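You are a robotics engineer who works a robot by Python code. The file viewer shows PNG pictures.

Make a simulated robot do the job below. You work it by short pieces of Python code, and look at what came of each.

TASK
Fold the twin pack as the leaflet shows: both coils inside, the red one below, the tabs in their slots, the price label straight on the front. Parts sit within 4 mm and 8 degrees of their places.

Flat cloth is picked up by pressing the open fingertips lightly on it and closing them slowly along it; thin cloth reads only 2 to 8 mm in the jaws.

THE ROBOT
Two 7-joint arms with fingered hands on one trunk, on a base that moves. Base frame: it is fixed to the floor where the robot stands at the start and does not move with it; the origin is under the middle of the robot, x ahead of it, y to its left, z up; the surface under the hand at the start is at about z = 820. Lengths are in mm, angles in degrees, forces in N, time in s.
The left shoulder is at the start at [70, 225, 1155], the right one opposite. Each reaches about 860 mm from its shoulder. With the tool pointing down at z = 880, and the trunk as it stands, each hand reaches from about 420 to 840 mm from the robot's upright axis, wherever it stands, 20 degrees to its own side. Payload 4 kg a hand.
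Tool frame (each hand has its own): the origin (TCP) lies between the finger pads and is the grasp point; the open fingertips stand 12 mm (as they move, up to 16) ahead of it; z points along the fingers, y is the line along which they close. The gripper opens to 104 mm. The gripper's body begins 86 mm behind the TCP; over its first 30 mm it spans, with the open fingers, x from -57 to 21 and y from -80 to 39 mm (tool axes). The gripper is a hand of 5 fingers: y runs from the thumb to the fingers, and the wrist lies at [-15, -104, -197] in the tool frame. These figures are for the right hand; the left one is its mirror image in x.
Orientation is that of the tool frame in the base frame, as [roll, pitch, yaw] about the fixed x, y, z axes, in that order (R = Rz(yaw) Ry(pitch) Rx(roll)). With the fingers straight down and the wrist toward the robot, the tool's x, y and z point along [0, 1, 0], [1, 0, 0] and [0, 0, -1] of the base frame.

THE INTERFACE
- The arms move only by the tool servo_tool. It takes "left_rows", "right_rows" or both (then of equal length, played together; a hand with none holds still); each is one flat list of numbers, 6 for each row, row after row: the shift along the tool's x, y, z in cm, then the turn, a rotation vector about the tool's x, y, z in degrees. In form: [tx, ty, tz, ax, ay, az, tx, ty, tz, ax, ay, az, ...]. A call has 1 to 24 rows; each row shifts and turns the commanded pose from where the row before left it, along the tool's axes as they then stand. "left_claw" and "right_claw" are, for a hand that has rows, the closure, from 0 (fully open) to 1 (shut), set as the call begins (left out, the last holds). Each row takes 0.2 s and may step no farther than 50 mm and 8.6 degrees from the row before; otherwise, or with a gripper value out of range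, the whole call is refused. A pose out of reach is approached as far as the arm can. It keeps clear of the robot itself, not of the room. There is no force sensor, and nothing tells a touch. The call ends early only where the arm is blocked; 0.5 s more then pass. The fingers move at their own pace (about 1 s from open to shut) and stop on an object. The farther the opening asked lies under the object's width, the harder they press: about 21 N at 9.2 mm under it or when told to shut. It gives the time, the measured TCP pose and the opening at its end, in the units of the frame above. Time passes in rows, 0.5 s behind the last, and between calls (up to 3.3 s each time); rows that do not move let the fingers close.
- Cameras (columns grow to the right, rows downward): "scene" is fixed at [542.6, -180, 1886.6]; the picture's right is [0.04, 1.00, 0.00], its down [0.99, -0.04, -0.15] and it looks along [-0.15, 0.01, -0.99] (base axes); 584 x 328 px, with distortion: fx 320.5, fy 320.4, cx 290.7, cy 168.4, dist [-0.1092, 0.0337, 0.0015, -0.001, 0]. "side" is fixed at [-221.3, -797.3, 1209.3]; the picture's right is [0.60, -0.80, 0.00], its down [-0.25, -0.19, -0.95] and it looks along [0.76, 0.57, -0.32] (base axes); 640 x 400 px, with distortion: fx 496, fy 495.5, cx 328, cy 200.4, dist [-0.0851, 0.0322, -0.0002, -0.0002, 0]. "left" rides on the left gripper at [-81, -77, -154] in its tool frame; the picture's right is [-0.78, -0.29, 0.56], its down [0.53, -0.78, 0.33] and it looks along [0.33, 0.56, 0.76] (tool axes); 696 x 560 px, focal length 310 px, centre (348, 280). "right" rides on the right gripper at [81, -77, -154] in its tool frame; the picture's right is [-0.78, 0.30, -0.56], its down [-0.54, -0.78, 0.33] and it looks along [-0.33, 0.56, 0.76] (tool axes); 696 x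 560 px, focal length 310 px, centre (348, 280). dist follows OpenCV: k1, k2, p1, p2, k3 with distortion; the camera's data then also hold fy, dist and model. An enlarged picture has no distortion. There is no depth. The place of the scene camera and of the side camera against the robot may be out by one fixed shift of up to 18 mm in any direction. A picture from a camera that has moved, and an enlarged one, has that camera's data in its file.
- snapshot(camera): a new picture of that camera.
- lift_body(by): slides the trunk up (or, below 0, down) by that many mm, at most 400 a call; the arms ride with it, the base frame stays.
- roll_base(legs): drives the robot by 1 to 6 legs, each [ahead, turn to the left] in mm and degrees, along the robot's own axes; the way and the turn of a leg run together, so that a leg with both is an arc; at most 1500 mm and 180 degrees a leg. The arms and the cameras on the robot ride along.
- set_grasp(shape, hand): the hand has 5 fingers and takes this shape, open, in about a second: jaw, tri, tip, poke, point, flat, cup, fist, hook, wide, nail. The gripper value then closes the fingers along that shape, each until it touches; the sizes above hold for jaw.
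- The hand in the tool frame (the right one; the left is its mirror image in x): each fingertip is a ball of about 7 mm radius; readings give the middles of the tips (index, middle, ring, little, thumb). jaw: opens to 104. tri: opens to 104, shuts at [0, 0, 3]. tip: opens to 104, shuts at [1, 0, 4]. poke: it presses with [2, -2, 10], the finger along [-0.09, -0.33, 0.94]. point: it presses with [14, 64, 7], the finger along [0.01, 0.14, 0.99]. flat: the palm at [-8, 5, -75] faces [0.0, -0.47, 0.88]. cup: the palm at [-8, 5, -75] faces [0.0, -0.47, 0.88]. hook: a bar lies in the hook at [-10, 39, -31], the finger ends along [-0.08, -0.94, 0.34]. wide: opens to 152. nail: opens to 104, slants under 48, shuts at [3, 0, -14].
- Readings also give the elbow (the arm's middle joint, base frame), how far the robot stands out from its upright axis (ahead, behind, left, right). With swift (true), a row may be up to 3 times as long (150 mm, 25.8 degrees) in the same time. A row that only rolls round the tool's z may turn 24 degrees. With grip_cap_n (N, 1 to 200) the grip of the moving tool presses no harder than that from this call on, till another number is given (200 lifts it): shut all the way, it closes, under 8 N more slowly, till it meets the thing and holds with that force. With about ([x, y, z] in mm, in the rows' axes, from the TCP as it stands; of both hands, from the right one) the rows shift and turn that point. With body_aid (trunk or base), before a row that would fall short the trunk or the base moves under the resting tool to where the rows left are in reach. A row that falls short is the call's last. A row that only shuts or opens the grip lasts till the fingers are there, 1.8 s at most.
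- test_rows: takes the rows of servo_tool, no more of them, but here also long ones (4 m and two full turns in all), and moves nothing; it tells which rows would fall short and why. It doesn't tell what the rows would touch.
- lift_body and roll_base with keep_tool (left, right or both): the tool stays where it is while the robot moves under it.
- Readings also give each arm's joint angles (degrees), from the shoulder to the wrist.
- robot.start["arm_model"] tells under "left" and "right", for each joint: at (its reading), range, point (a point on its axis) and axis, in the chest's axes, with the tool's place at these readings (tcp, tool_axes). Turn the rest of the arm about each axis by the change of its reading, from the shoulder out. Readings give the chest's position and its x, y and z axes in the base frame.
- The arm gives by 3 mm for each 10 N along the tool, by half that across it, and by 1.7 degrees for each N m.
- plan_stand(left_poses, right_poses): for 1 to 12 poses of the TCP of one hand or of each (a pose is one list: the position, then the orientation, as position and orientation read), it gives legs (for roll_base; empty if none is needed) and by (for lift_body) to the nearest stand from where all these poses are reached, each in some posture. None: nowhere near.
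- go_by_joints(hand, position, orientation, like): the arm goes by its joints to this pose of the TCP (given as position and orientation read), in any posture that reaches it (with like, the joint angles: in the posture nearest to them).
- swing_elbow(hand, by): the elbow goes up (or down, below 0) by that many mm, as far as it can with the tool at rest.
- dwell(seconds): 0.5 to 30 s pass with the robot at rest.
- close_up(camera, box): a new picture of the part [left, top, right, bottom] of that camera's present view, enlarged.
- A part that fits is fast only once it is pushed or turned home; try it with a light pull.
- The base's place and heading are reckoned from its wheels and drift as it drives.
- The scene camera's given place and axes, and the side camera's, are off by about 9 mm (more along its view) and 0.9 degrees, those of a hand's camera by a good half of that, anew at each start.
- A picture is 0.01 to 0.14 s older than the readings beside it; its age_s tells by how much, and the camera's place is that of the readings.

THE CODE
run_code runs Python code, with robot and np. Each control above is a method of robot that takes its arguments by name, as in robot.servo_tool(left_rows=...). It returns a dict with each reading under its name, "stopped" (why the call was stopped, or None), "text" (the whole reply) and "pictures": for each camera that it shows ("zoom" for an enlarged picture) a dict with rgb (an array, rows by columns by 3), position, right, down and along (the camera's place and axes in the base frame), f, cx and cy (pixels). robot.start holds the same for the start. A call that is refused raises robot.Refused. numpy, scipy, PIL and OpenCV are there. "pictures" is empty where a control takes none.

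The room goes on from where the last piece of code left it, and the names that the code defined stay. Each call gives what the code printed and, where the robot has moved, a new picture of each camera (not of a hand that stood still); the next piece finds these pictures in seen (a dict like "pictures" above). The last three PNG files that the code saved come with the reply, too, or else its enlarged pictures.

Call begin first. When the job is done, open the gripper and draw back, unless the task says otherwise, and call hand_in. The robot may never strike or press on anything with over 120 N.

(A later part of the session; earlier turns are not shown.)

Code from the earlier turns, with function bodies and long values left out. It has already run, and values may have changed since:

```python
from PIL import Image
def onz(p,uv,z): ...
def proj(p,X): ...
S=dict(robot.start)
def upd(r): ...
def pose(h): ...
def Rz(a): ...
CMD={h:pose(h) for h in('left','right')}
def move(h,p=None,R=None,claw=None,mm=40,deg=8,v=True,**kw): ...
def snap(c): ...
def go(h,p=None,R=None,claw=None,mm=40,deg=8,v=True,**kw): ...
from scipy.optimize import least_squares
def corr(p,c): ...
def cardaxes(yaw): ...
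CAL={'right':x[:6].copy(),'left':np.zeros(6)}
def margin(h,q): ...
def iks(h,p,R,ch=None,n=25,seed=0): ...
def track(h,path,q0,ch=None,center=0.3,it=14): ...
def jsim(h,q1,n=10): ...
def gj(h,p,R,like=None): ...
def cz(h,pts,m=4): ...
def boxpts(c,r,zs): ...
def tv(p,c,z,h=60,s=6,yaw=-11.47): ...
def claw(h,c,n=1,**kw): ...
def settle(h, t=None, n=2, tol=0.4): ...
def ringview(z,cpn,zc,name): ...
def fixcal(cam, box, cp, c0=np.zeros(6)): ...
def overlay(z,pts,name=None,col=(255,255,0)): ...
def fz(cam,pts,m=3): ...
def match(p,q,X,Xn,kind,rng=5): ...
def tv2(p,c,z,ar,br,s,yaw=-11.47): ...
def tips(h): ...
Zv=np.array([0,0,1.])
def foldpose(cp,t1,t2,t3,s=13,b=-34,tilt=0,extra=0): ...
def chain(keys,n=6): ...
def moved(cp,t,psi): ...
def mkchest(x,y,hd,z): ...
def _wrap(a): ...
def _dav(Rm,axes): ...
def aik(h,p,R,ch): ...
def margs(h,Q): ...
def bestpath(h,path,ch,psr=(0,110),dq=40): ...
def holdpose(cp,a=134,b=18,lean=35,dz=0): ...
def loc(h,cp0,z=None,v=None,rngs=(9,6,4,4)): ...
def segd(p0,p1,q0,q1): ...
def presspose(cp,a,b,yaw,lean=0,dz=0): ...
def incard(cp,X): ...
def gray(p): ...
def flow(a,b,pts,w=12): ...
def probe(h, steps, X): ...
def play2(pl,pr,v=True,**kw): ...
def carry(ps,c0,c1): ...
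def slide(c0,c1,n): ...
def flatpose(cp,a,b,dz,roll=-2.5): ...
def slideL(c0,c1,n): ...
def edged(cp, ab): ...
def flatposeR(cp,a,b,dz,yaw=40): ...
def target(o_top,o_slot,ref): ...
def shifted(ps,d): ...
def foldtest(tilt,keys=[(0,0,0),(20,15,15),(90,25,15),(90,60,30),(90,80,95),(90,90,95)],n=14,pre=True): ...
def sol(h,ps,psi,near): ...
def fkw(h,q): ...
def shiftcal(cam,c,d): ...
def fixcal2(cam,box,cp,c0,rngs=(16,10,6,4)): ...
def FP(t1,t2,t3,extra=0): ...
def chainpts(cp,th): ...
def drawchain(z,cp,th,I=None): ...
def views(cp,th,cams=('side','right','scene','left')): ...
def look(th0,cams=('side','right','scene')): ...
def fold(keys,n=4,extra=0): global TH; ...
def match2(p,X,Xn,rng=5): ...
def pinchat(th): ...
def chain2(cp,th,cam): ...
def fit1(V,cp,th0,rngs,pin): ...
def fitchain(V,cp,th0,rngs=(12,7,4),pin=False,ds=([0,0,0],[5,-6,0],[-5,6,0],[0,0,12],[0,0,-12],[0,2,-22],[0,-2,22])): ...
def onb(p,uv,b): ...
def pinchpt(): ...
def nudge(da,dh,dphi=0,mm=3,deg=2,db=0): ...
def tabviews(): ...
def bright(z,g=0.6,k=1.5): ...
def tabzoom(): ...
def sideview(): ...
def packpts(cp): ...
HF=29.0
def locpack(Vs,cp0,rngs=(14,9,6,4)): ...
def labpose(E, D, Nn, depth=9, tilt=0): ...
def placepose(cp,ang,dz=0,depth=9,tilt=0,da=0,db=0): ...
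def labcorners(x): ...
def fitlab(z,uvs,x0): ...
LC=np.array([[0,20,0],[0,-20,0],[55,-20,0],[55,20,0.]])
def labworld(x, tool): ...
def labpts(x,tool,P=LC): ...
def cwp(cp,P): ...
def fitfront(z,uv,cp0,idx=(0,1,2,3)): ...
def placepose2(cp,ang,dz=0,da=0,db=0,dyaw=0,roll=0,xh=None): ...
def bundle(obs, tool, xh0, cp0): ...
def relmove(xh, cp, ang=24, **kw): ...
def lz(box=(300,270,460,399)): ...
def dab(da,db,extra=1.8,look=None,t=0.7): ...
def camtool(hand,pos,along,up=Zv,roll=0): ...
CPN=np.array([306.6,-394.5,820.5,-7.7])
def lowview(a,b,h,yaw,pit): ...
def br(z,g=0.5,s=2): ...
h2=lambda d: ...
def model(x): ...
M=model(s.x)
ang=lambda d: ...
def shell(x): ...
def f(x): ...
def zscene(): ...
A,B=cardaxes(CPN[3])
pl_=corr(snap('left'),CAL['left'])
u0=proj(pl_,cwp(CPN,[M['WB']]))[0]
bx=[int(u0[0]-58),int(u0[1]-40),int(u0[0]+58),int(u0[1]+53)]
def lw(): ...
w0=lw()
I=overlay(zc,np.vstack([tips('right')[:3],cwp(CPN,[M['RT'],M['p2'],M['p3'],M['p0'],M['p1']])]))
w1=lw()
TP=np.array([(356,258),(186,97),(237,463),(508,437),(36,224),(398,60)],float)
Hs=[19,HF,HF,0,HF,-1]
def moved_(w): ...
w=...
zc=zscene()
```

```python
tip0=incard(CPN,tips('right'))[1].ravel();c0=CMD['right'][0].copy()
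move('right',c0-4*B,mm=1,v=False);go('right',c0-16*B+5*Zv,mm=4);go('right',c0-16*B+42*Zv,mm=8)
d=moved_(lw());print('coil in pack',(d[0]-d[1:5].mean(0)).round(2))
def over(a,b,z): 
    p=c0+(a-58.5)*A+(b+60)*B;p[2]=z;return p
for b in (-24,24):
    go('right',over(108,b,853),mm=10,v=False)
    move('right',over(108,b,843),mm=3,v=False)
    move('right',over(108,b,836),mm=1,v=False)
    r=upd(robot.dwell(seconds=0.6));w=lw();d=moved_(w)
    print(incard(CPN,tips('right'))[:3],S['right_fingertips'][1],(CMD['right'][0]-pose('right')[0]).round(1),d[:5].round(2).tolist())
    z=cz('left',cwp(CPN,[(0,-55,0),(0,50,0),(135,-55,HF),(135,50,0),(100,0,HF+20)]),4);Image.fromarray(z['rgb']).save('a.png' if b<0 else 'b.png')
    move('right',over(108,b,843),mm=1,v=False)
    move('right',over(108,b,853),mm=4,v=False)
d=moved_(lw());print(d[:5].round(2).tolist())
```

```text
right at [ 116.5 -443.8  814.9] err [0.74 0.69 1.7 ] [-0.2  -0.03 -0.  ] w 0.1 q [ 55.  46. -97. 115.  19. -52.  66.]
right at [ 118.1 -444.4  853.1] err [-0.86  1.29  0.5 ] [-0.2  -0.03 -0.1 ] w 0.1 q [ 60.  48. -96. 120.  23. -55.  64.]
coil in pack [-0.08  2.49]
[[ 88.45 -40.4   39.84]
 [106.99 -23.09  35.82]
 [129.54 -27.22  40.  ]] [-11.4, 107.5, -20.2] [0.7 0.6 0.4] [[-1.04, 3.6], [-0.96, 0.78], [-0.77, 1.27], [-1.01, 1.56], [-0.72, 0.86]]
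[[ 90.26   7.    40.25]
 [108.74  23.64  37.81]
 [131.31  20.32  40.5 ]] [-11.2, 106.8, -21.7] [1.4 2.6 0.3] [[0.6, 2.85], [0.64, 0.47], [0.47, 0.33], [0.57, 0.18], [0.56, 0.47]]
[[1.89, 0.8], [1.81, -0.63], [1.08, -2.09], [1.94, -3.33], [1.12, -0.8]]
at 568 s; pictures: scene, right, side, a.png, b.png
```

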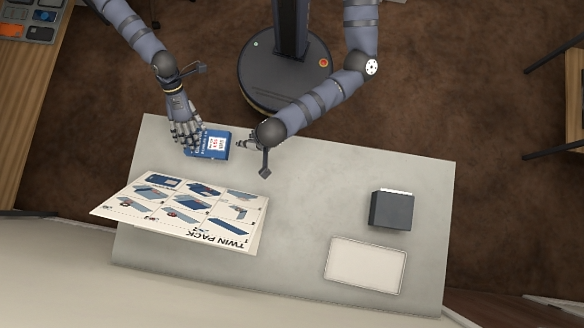

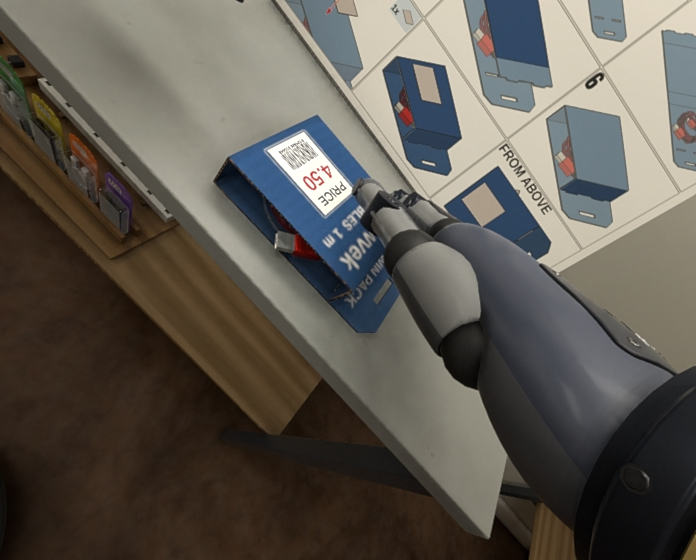

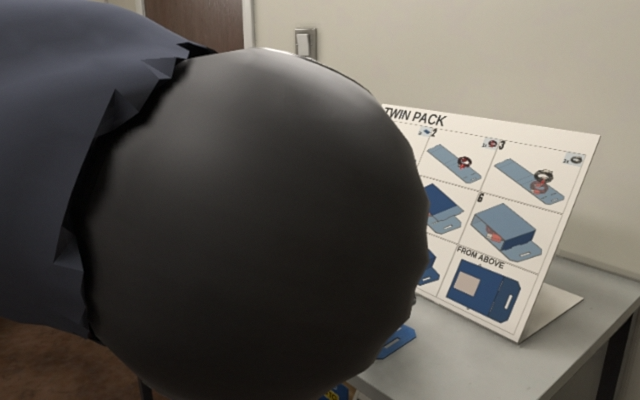

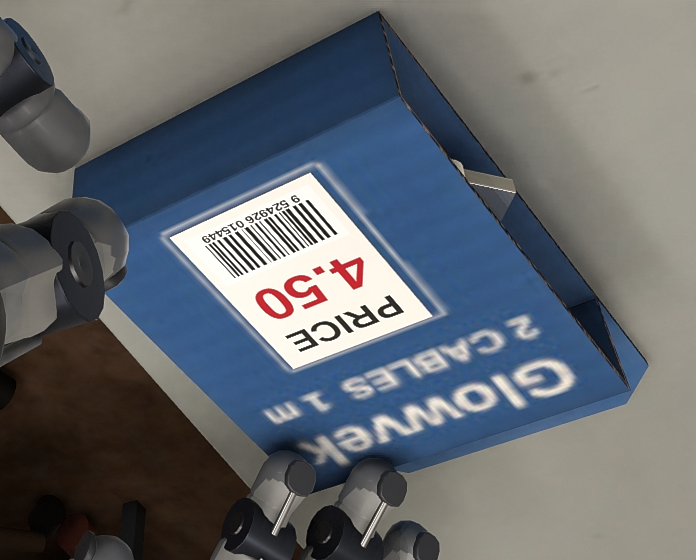

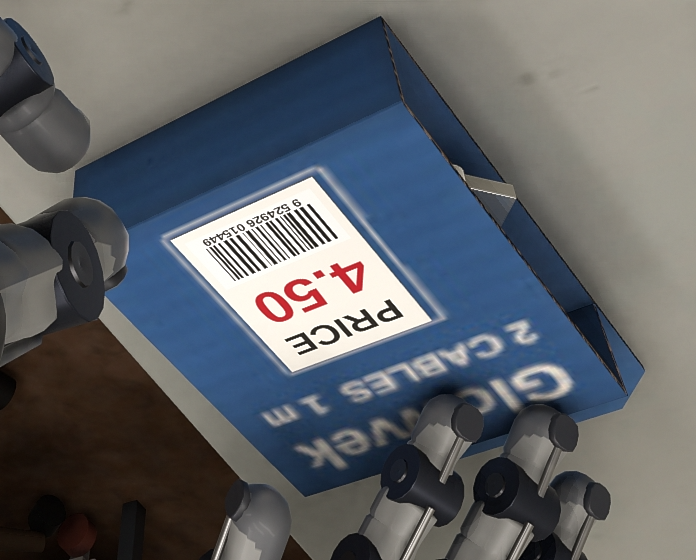

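```python
cam=np.array([-221.3,-797.3,1209.3]);print(S['right_elbow'],np.linalg.norm(np.array(S['right_elbow'])-cam))
go('right',CMD['right'][0]+[0,0,12],mm=6)
r=upd(robot.swing_elbow(hand='right',by=-110));print(S['right_elbow'],np.linalg.norm(np.array(S['right_elbow'])-cam),r['stopped'])
go('right',CMD['right'][0]+25*Zv-20*B,mm=8);print(S['right_elbow'],np.linalg.norm(np.array(S['right_elbow'])-cam))
r=upd(robot.dwell(seconds=0.6))
big=cwp(CPN,[(a,b,h) for a in(-2,160) for b in(-60,48) for h in(0,HF)])
f1=cz('right',big,2);br(f1,0.7).save('a.png')
f2=cz('left',big,2);br(f2,0.7).save('b.png')
f3=fz('scene',big+[0,13,0],2);br(f3,0.7).save('c.png')
```

```text
[-128.8, -708.7, 1155.4] 138.96553529562632
right at [ 210.6 -507.4  863.7] err [-0.9   1.84  1.3 ] [-0.22  0.17 -0.1 ] w 0.1 q [ 68.  44. -96. 100.  42. -43.  48.]
[-172.2, -670.6, 1050.4] 209.0763257760188 None
right at [ 189.8 -505.6  889.2] err [0.08 2.72 0.8 ] [-0.22  0.17 -0.1 ] w 0.1 q [ 38.  42. -53. 108.  38. -63.  27.]
[-184.6, -681.1, 1057.5] 194.66013973076247
at 572 s; pictures: scene, right, side, a.png, b.png, c.png
```

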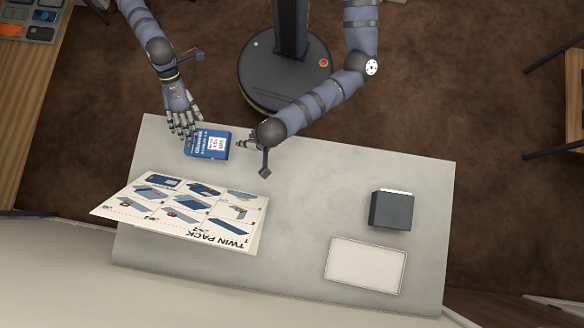

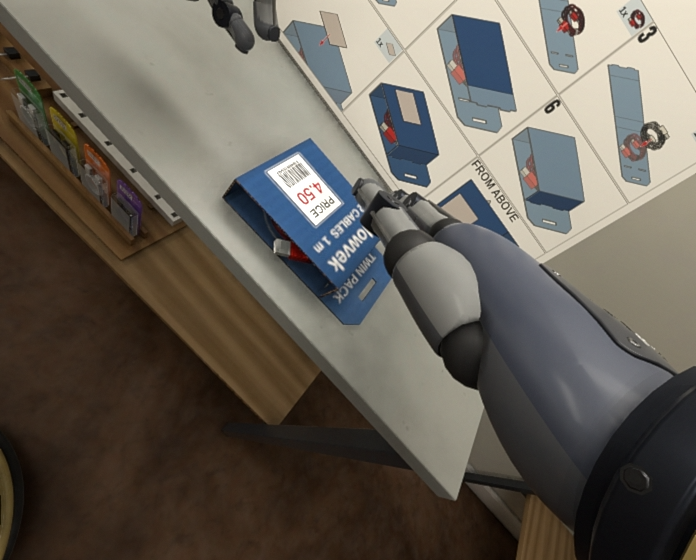

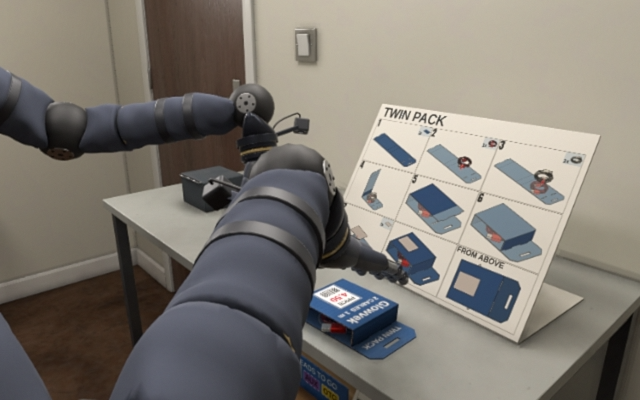

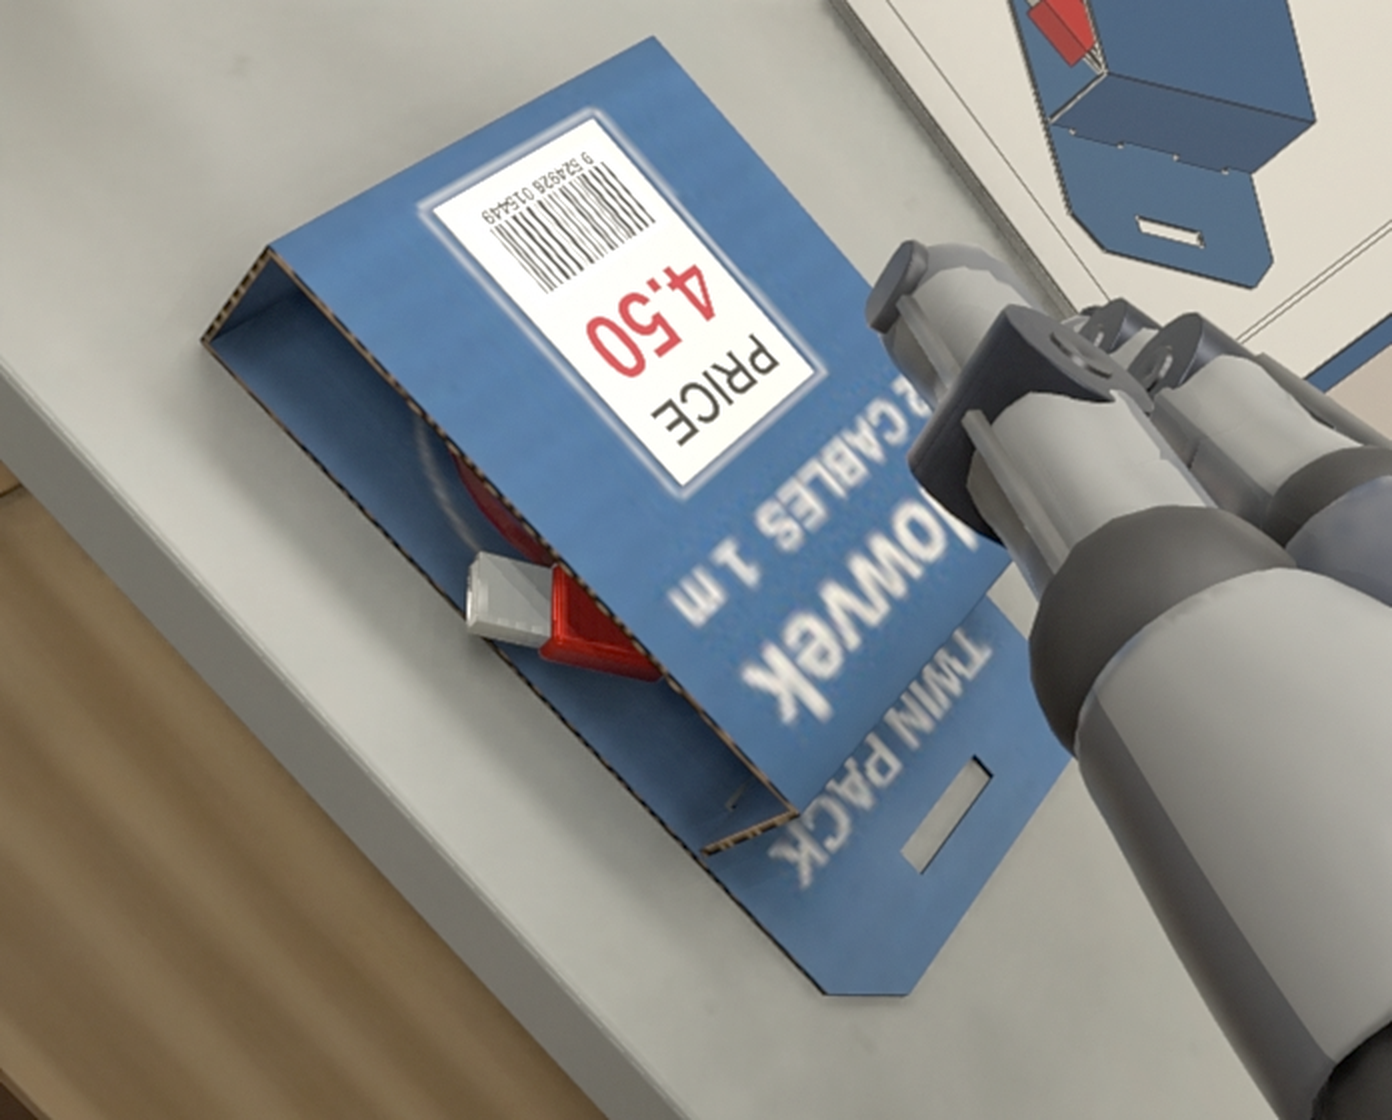

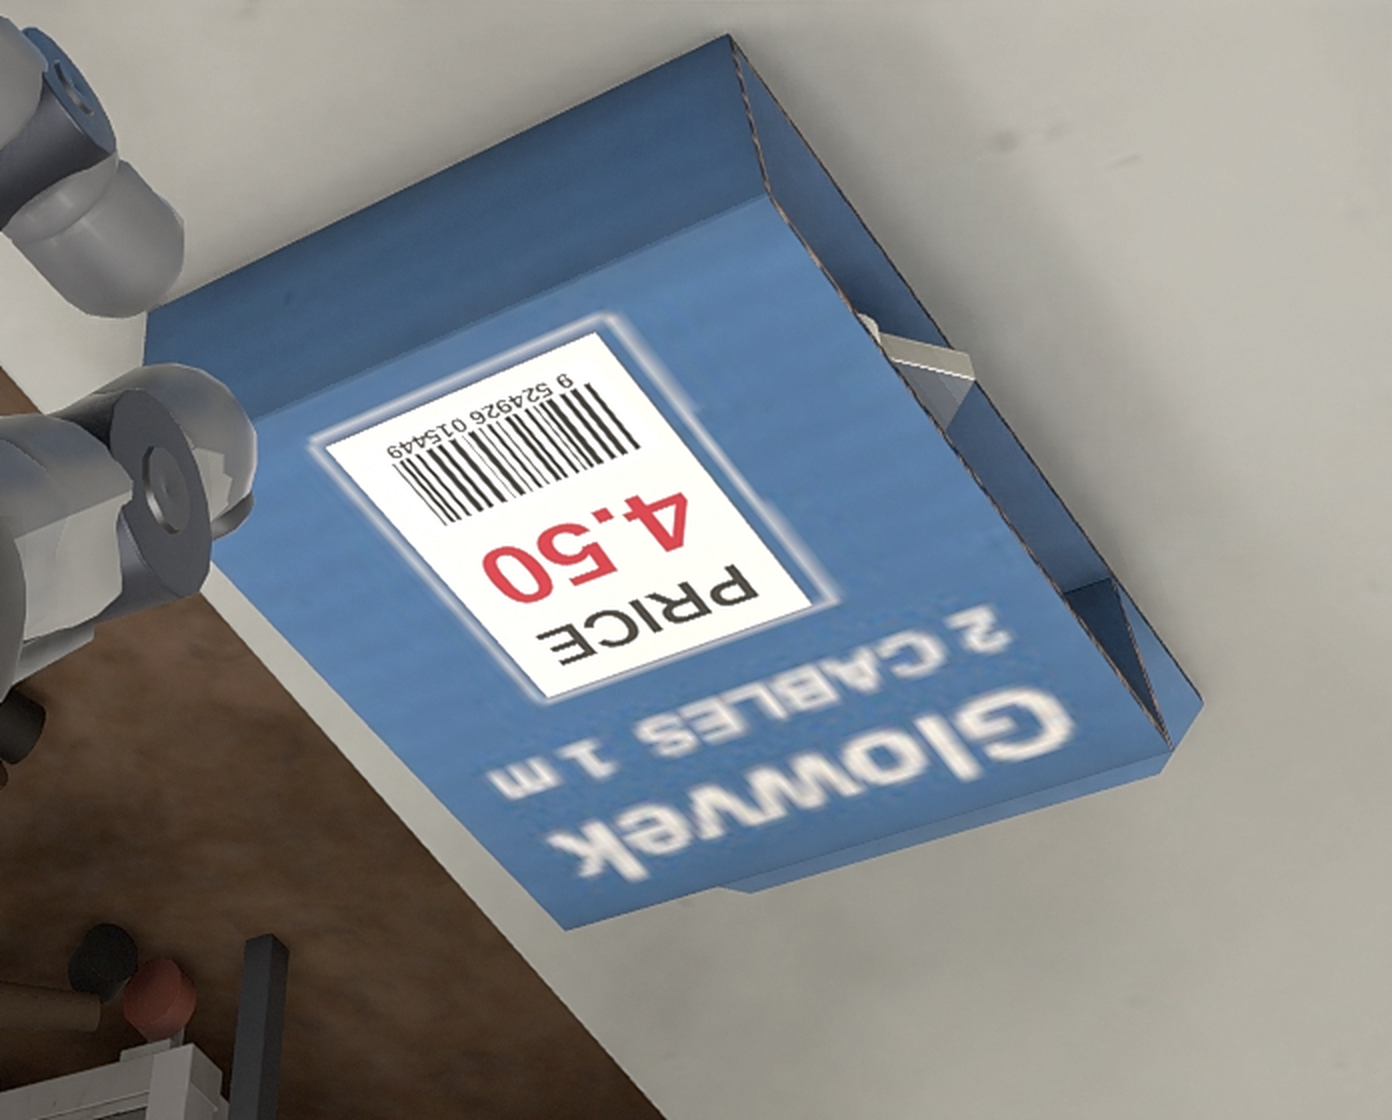

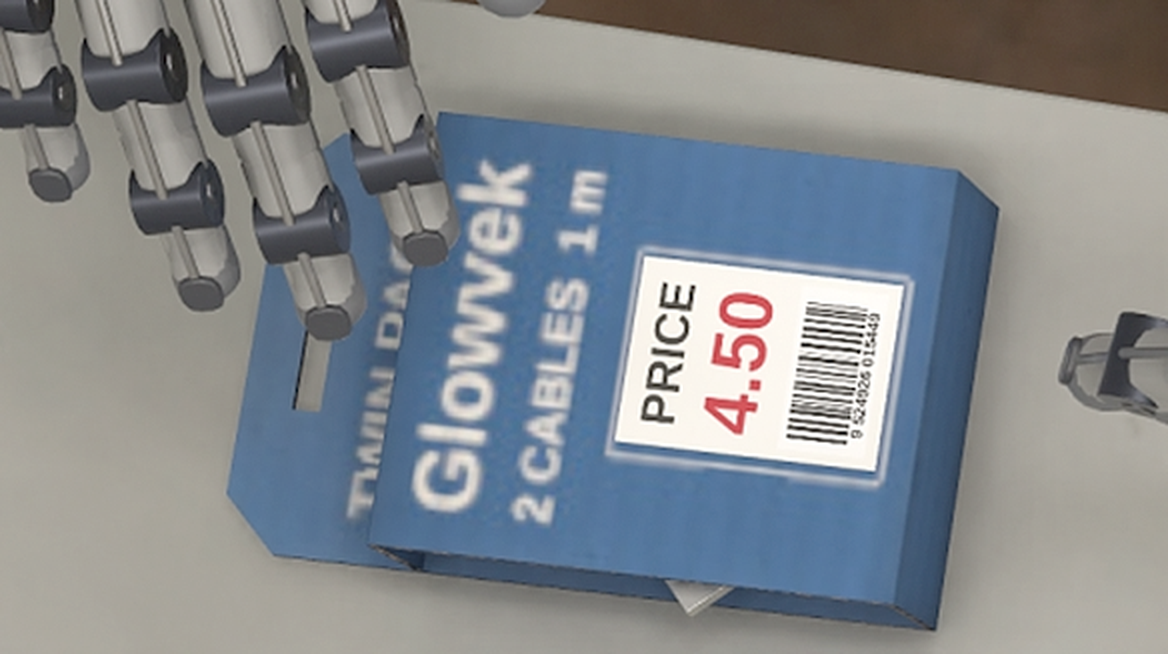

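```python
CPM=CPN.copy();CPM[:3]+=1.5*A-0.6*B;CPM[3]-=1.4
OB2=[(f1,h2(dict(p2=(271,246),p3=(800,814),p0=(654,36),bn=(201,342),tn=(709,857),h3=(824,994),h2=(906,994),RT=(477,622),RU=(480,552),c1=(433,208),c0=(594,119),c3=(816,371),c2=(682,485)))),
(f2,h2(dict(p0=(768,193),p1=(1171,748),p3=(565,930),bf=(731,34),bn=(146,314),tf=(1117,578),h0=(1203,700),h1=(1161,772),WB=(969,354),c0=(596,332),c1=(325,448),c2=(548,698),c3=(812,604)))),
(f3,h2(dict(p2=(959,171),p3=(440,113),p1=(369,545),p0=(895,605),bf=(937,630),bn=(999,209),h1=(227,494),h0=(274,555),tf=(421,571),WB=(693,614),c2=(645,255),c1=(903,284),c0=(876,471),c3=(615,441))))]
def model2(x):
    da,hf,L,dl=x[:4];t=.74
    M=dict(p0=(-t+da,46.8,hf),p1=(L+da,46.8,hf),p2=(-t+da,-46.8,hf),p3=(L+da,-46.8,hf),bf=(-t,46.8,-1),bn=(-t,-46.8,-1),tn=(L+dl,-46.8,.3),tf=(L+dl,46.8,.3),h0=(142.5,46.8,0),h1=(154.46,34.8,0),h2=(154.46,-34.8,0),h3=(142.5,-46.8,0))
    M['RT']=(x[4],x[5],8.46);th=np.radians(x[6]);M['RU']=(x[4]-12*np.sin(th),x[5]+12*np.cos(th),8.46);M['WB']=x[7:10]
    for i in range(4):M['c%d'%i]=np.array([x[10],x[11],hf+.3])+Rz(x[12])@(LC[i]-[27.5,0,0])
    return M
def f(x):
    M=model2(x);res=[]
    for i,(v,o) in enumerate(OB2):
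        c=x[13+6*i:19+6*i];v=corr(v,c);res+=[c[:3]/8,c[3:]/0.7]
        res.append((proj(v,cwp(CPM,[M[k] for k in o]))-np.array(list(o.values()))).ravel()*(2 if i==2 else 1))
    return np.concatenate(res)
s2=least_squares(f,np.r_[3,28.5,109.7,1,60,-52,40,47,52,17,37,0,0,np.zeros(18)],loss='soft_l1');x=s2.x
print('rms',np.sqrt((s2.fun**2).mean()).round(2))
sh=(x[0]-.74+x[2]+x[0])/2-(-.74+x[2]+x[3])/2
print('front shift',sh.round(2),'lean',np.degrees(sh/x[1]).round(1),'height',x[1].round(2),x[:4])
print('red corner',x[4:7],'leaflet (61.45,-51.6,40.4)');print('white corner',x[7:10],'leaflet (48.55,51.6)')
print('label on back',x[10:13],'on front',(x[10]-sh).round(2),'leaflet 34.9')
zs=fz('side',cwp(CPM,[(a,b,h) for a in(40,150) for b in(-55,48) for h in(0,HF)]),4);br(zs,0.6).save('a.png')
```

```text
rms 0.94
front shift 2.31 lean 4.6 height 28.68 [  2.78  28.68 109.95   0.95]
red corner [ 58.94 -52.07  40.36] leaflet (61.45,-51.6,40.4)
white corner [46.83 51.88 16.33] leaflet (48.55,51.6)
label on back [37.47 -0.81 -0.12] on front 35.16 leaflet 34.9
at 572 s; pictures: a.png
```

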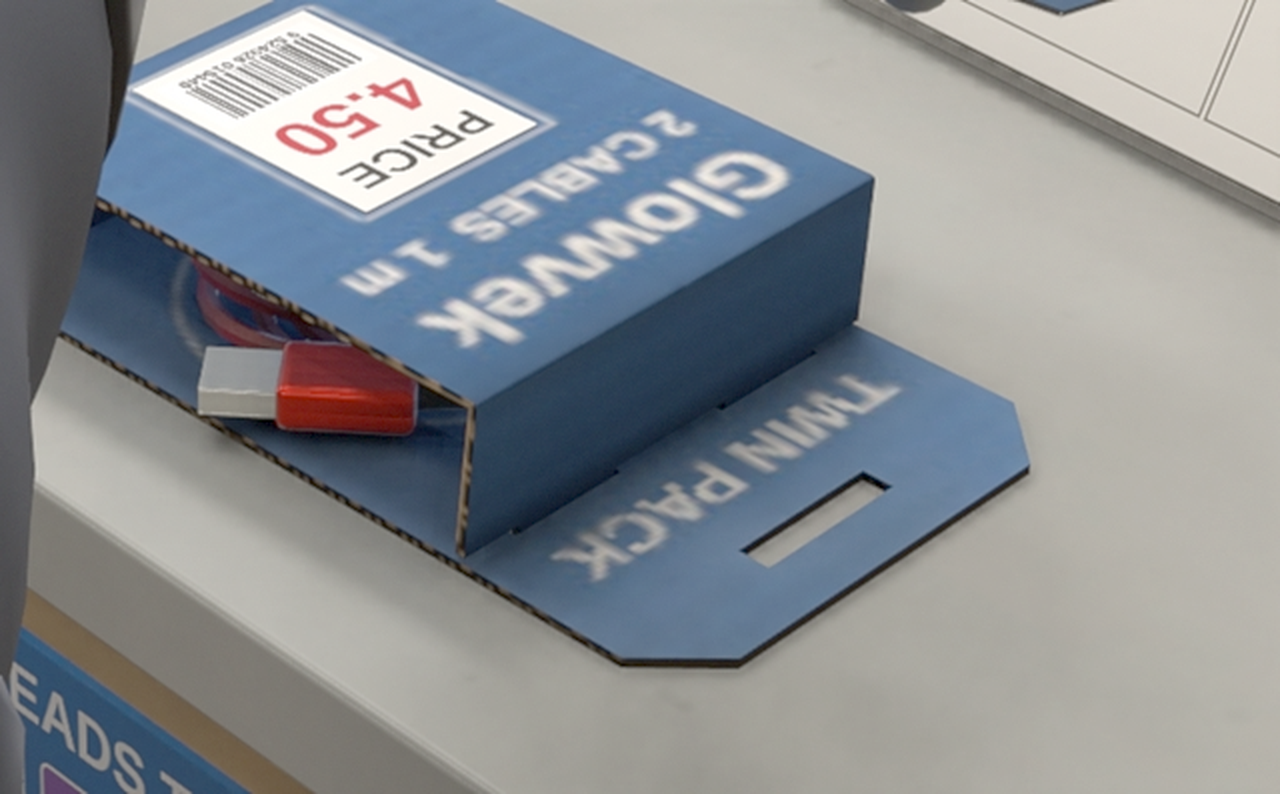

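```python
go('left',CMD['left'][0]+[-10,60,70],mm=15)
go('left',CMD['left'][0]+[-50,160,40],Rz(25)@CMD['left'][1],mm=25,deg=5)
r=upd(robot.set_grasp(shape='jaw',hand='left'));claw('left',0,3,grip_cap_n=200)
go('right',CMD['right'][0]+[-10,0,45],mm=15)
go('right',CMD['right'][0]+[-50,20,45],mm=15)
r=upd(robot.set_grasp(shape='jaw',hand='right'));claw('right',0,3)
r=upd(robot.dwell(seconds=3))
print(S['left_gripper_width'],S['right_gripper_width'],pose('left')[0],pose('right')[0],S['right_elbow'],np.linalg.norm(np.array(S['right_elbow'])-cam))
g3=fz('scene',big+[0,13,0],2);br(g3,0.7).save('a.png')
print(flow(f3,g3,np.array([(959,171),(895,605),(937,630),(693,614),(645,255),(876,471),(369,545),(274,555)])/2,6).round(2).tolist())
s0_=robot.start['pictures']['scene']['rgb'];s1_=snap('scene')['rgb']
Image.fromarray(np.vstack([s0_,s1_])).resize((1168,1312),Image.LANCZOS).save('b.png')
```

```text
left at [ 309.6 -277.2  977.7] err [ 1.37  0.1  -1.7 ] [-0.15  0.04 -0.09] w 7.1 q [  52.   32.  -45.   88. -107.   96.  -35.]
left at [ 258.7 -117.5 1018.3] err [ 2.27  0.4  -2.3 ] [-0.19  0.07 -0.19] w 7.2 q [ 31.  63. -26. 120. -97.  90. -10.]
right at [ 178.4 -504.3  934.5] err [1.48 1.42 0.5 ] [-0.22  0.17 -0.1 ] w 0.1 q [ 40.  44. -51. 114.  42. -69.  28.]
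right at [ 128.7 -484.3  978.2] err [1.18 1.42 1.8 ] [-0.22  0.17  0.  ] w 0.1 q [ 40.  48. -48. 127.  44. -77.  35.]
95.5 96.2 [ 259.7 -117.6 1017.4] [ 128.8 -484.1  977.8] [-199.6, -704.5, 1086.6] 155.36415287961378
[[-0.05000000074505806, 0.10999999940395355], [0.30000001192092896, 0.20999999344348907], [-0.12999999523162842, -0.1599999964237213], [0.05000000074505806, -0.03999999910593033], [-0.009999999776482582, 0.009999999776482582], [0.07000000029802322, 0.019999999552965164], [0.4699999988079071, 0.03999999910593033], [0.5600000023841858, -0.09000000357627869]]
at 588 s; pictures: scene, right, left, side, a.png, b.png
```

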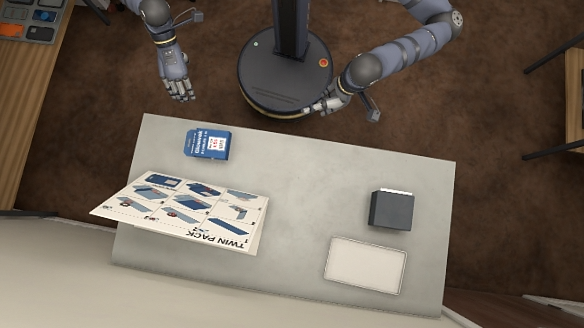

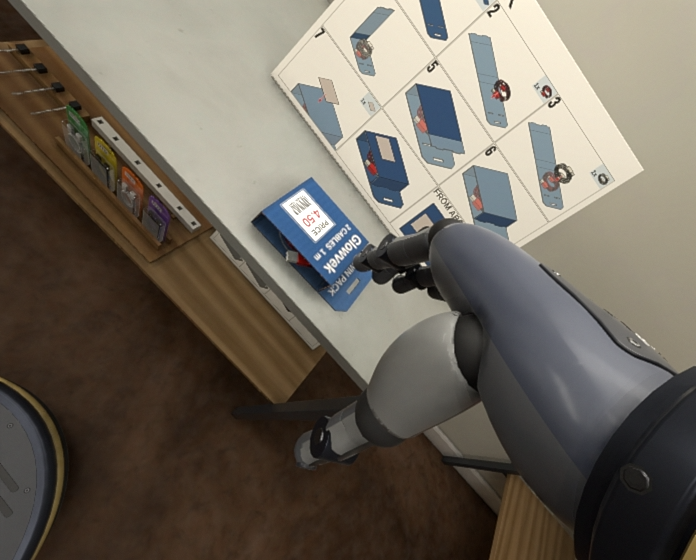

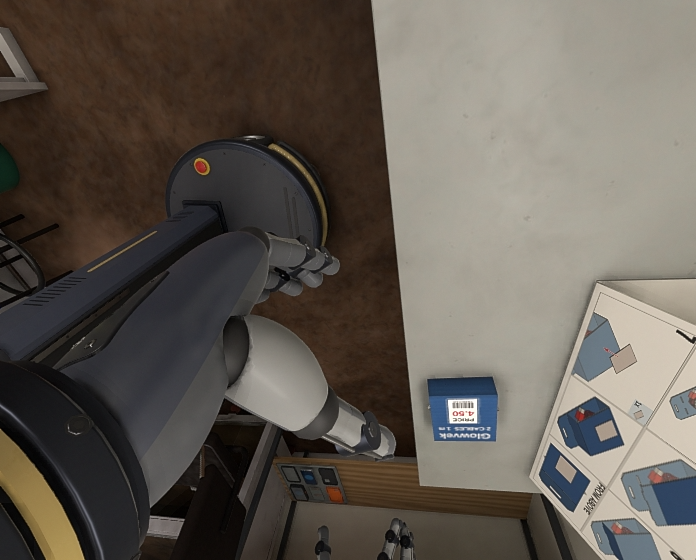

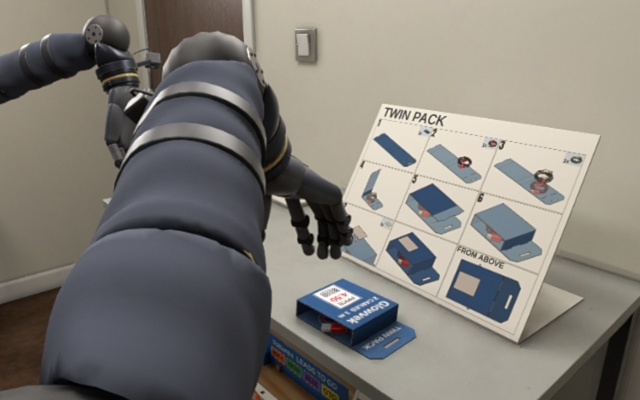

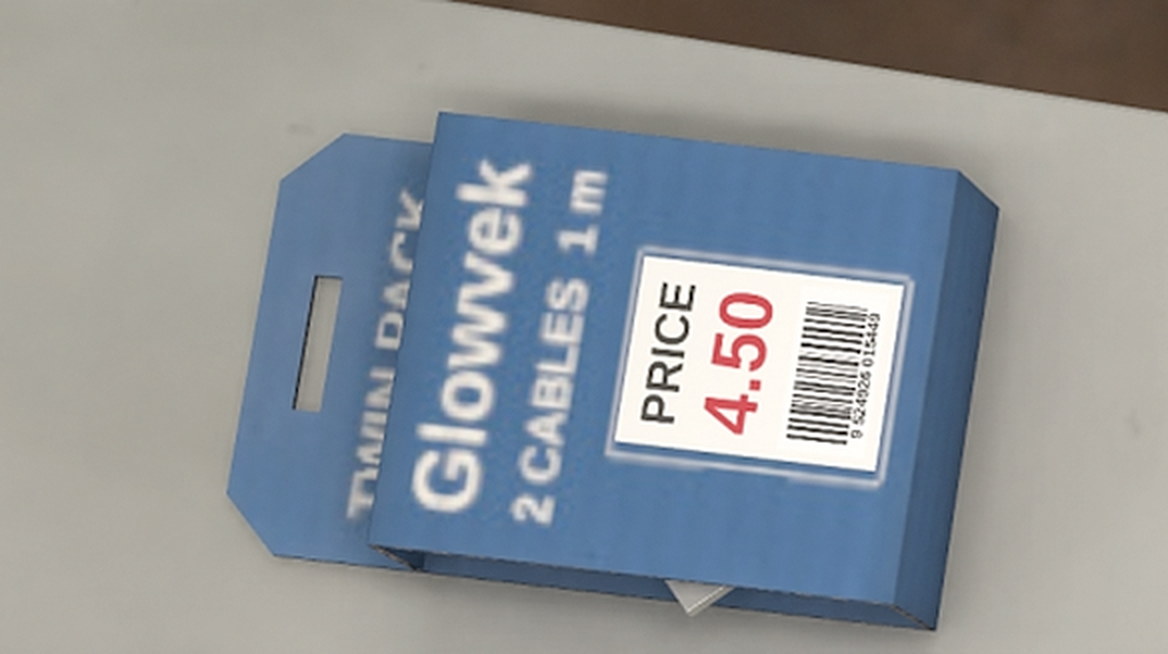

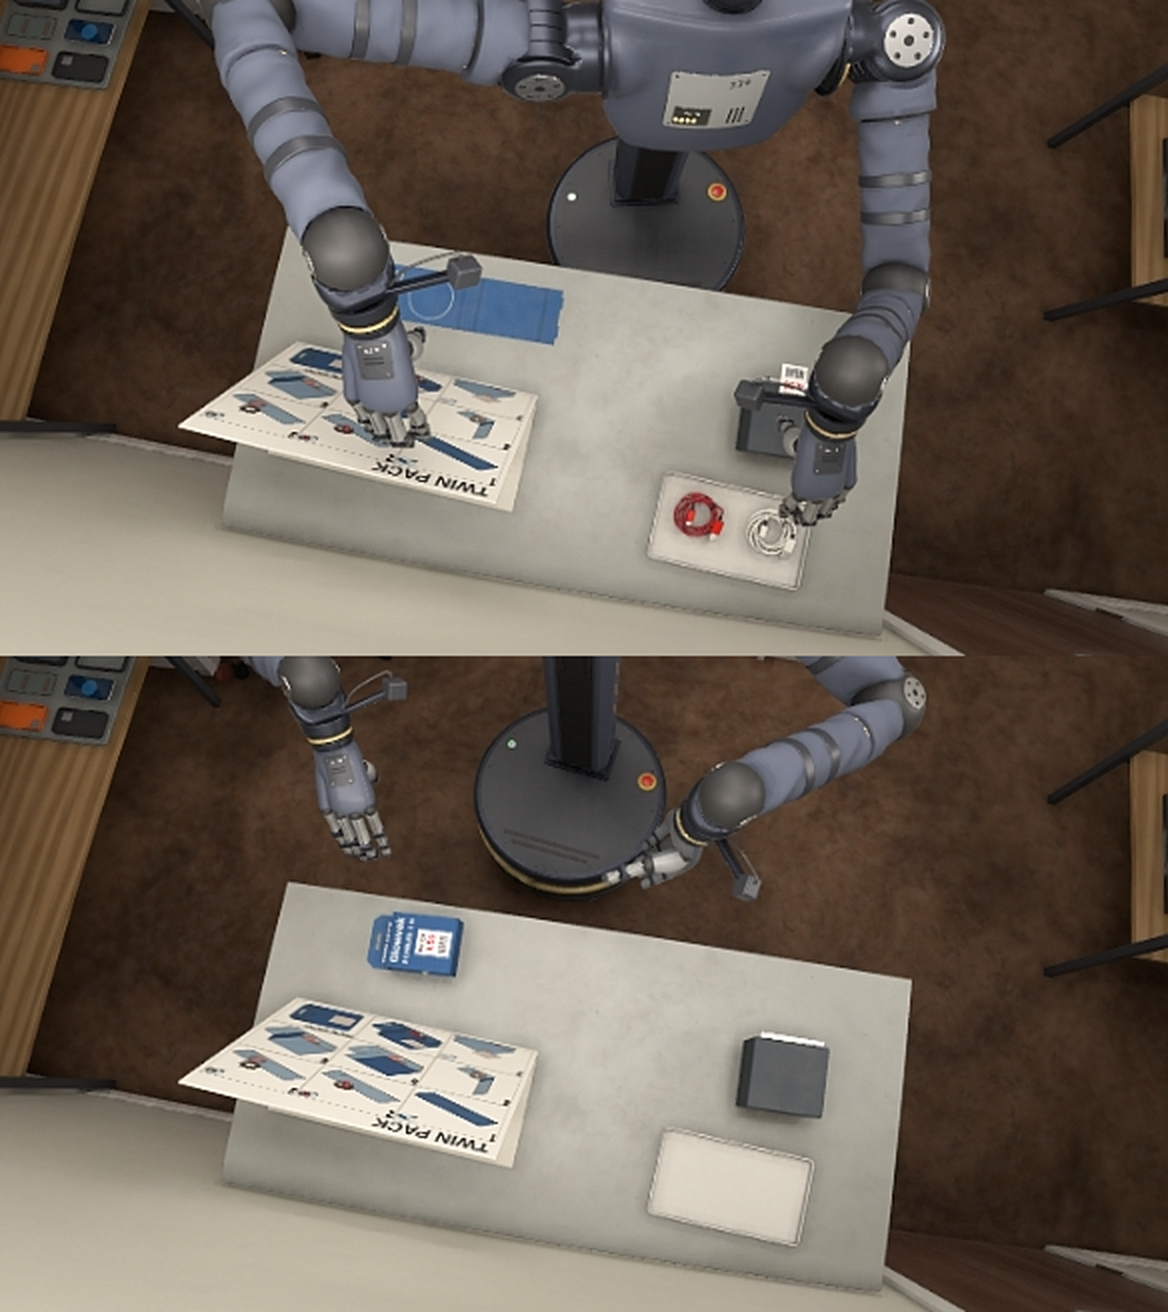

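Request:
hand_in()

```text
Handed in.
```

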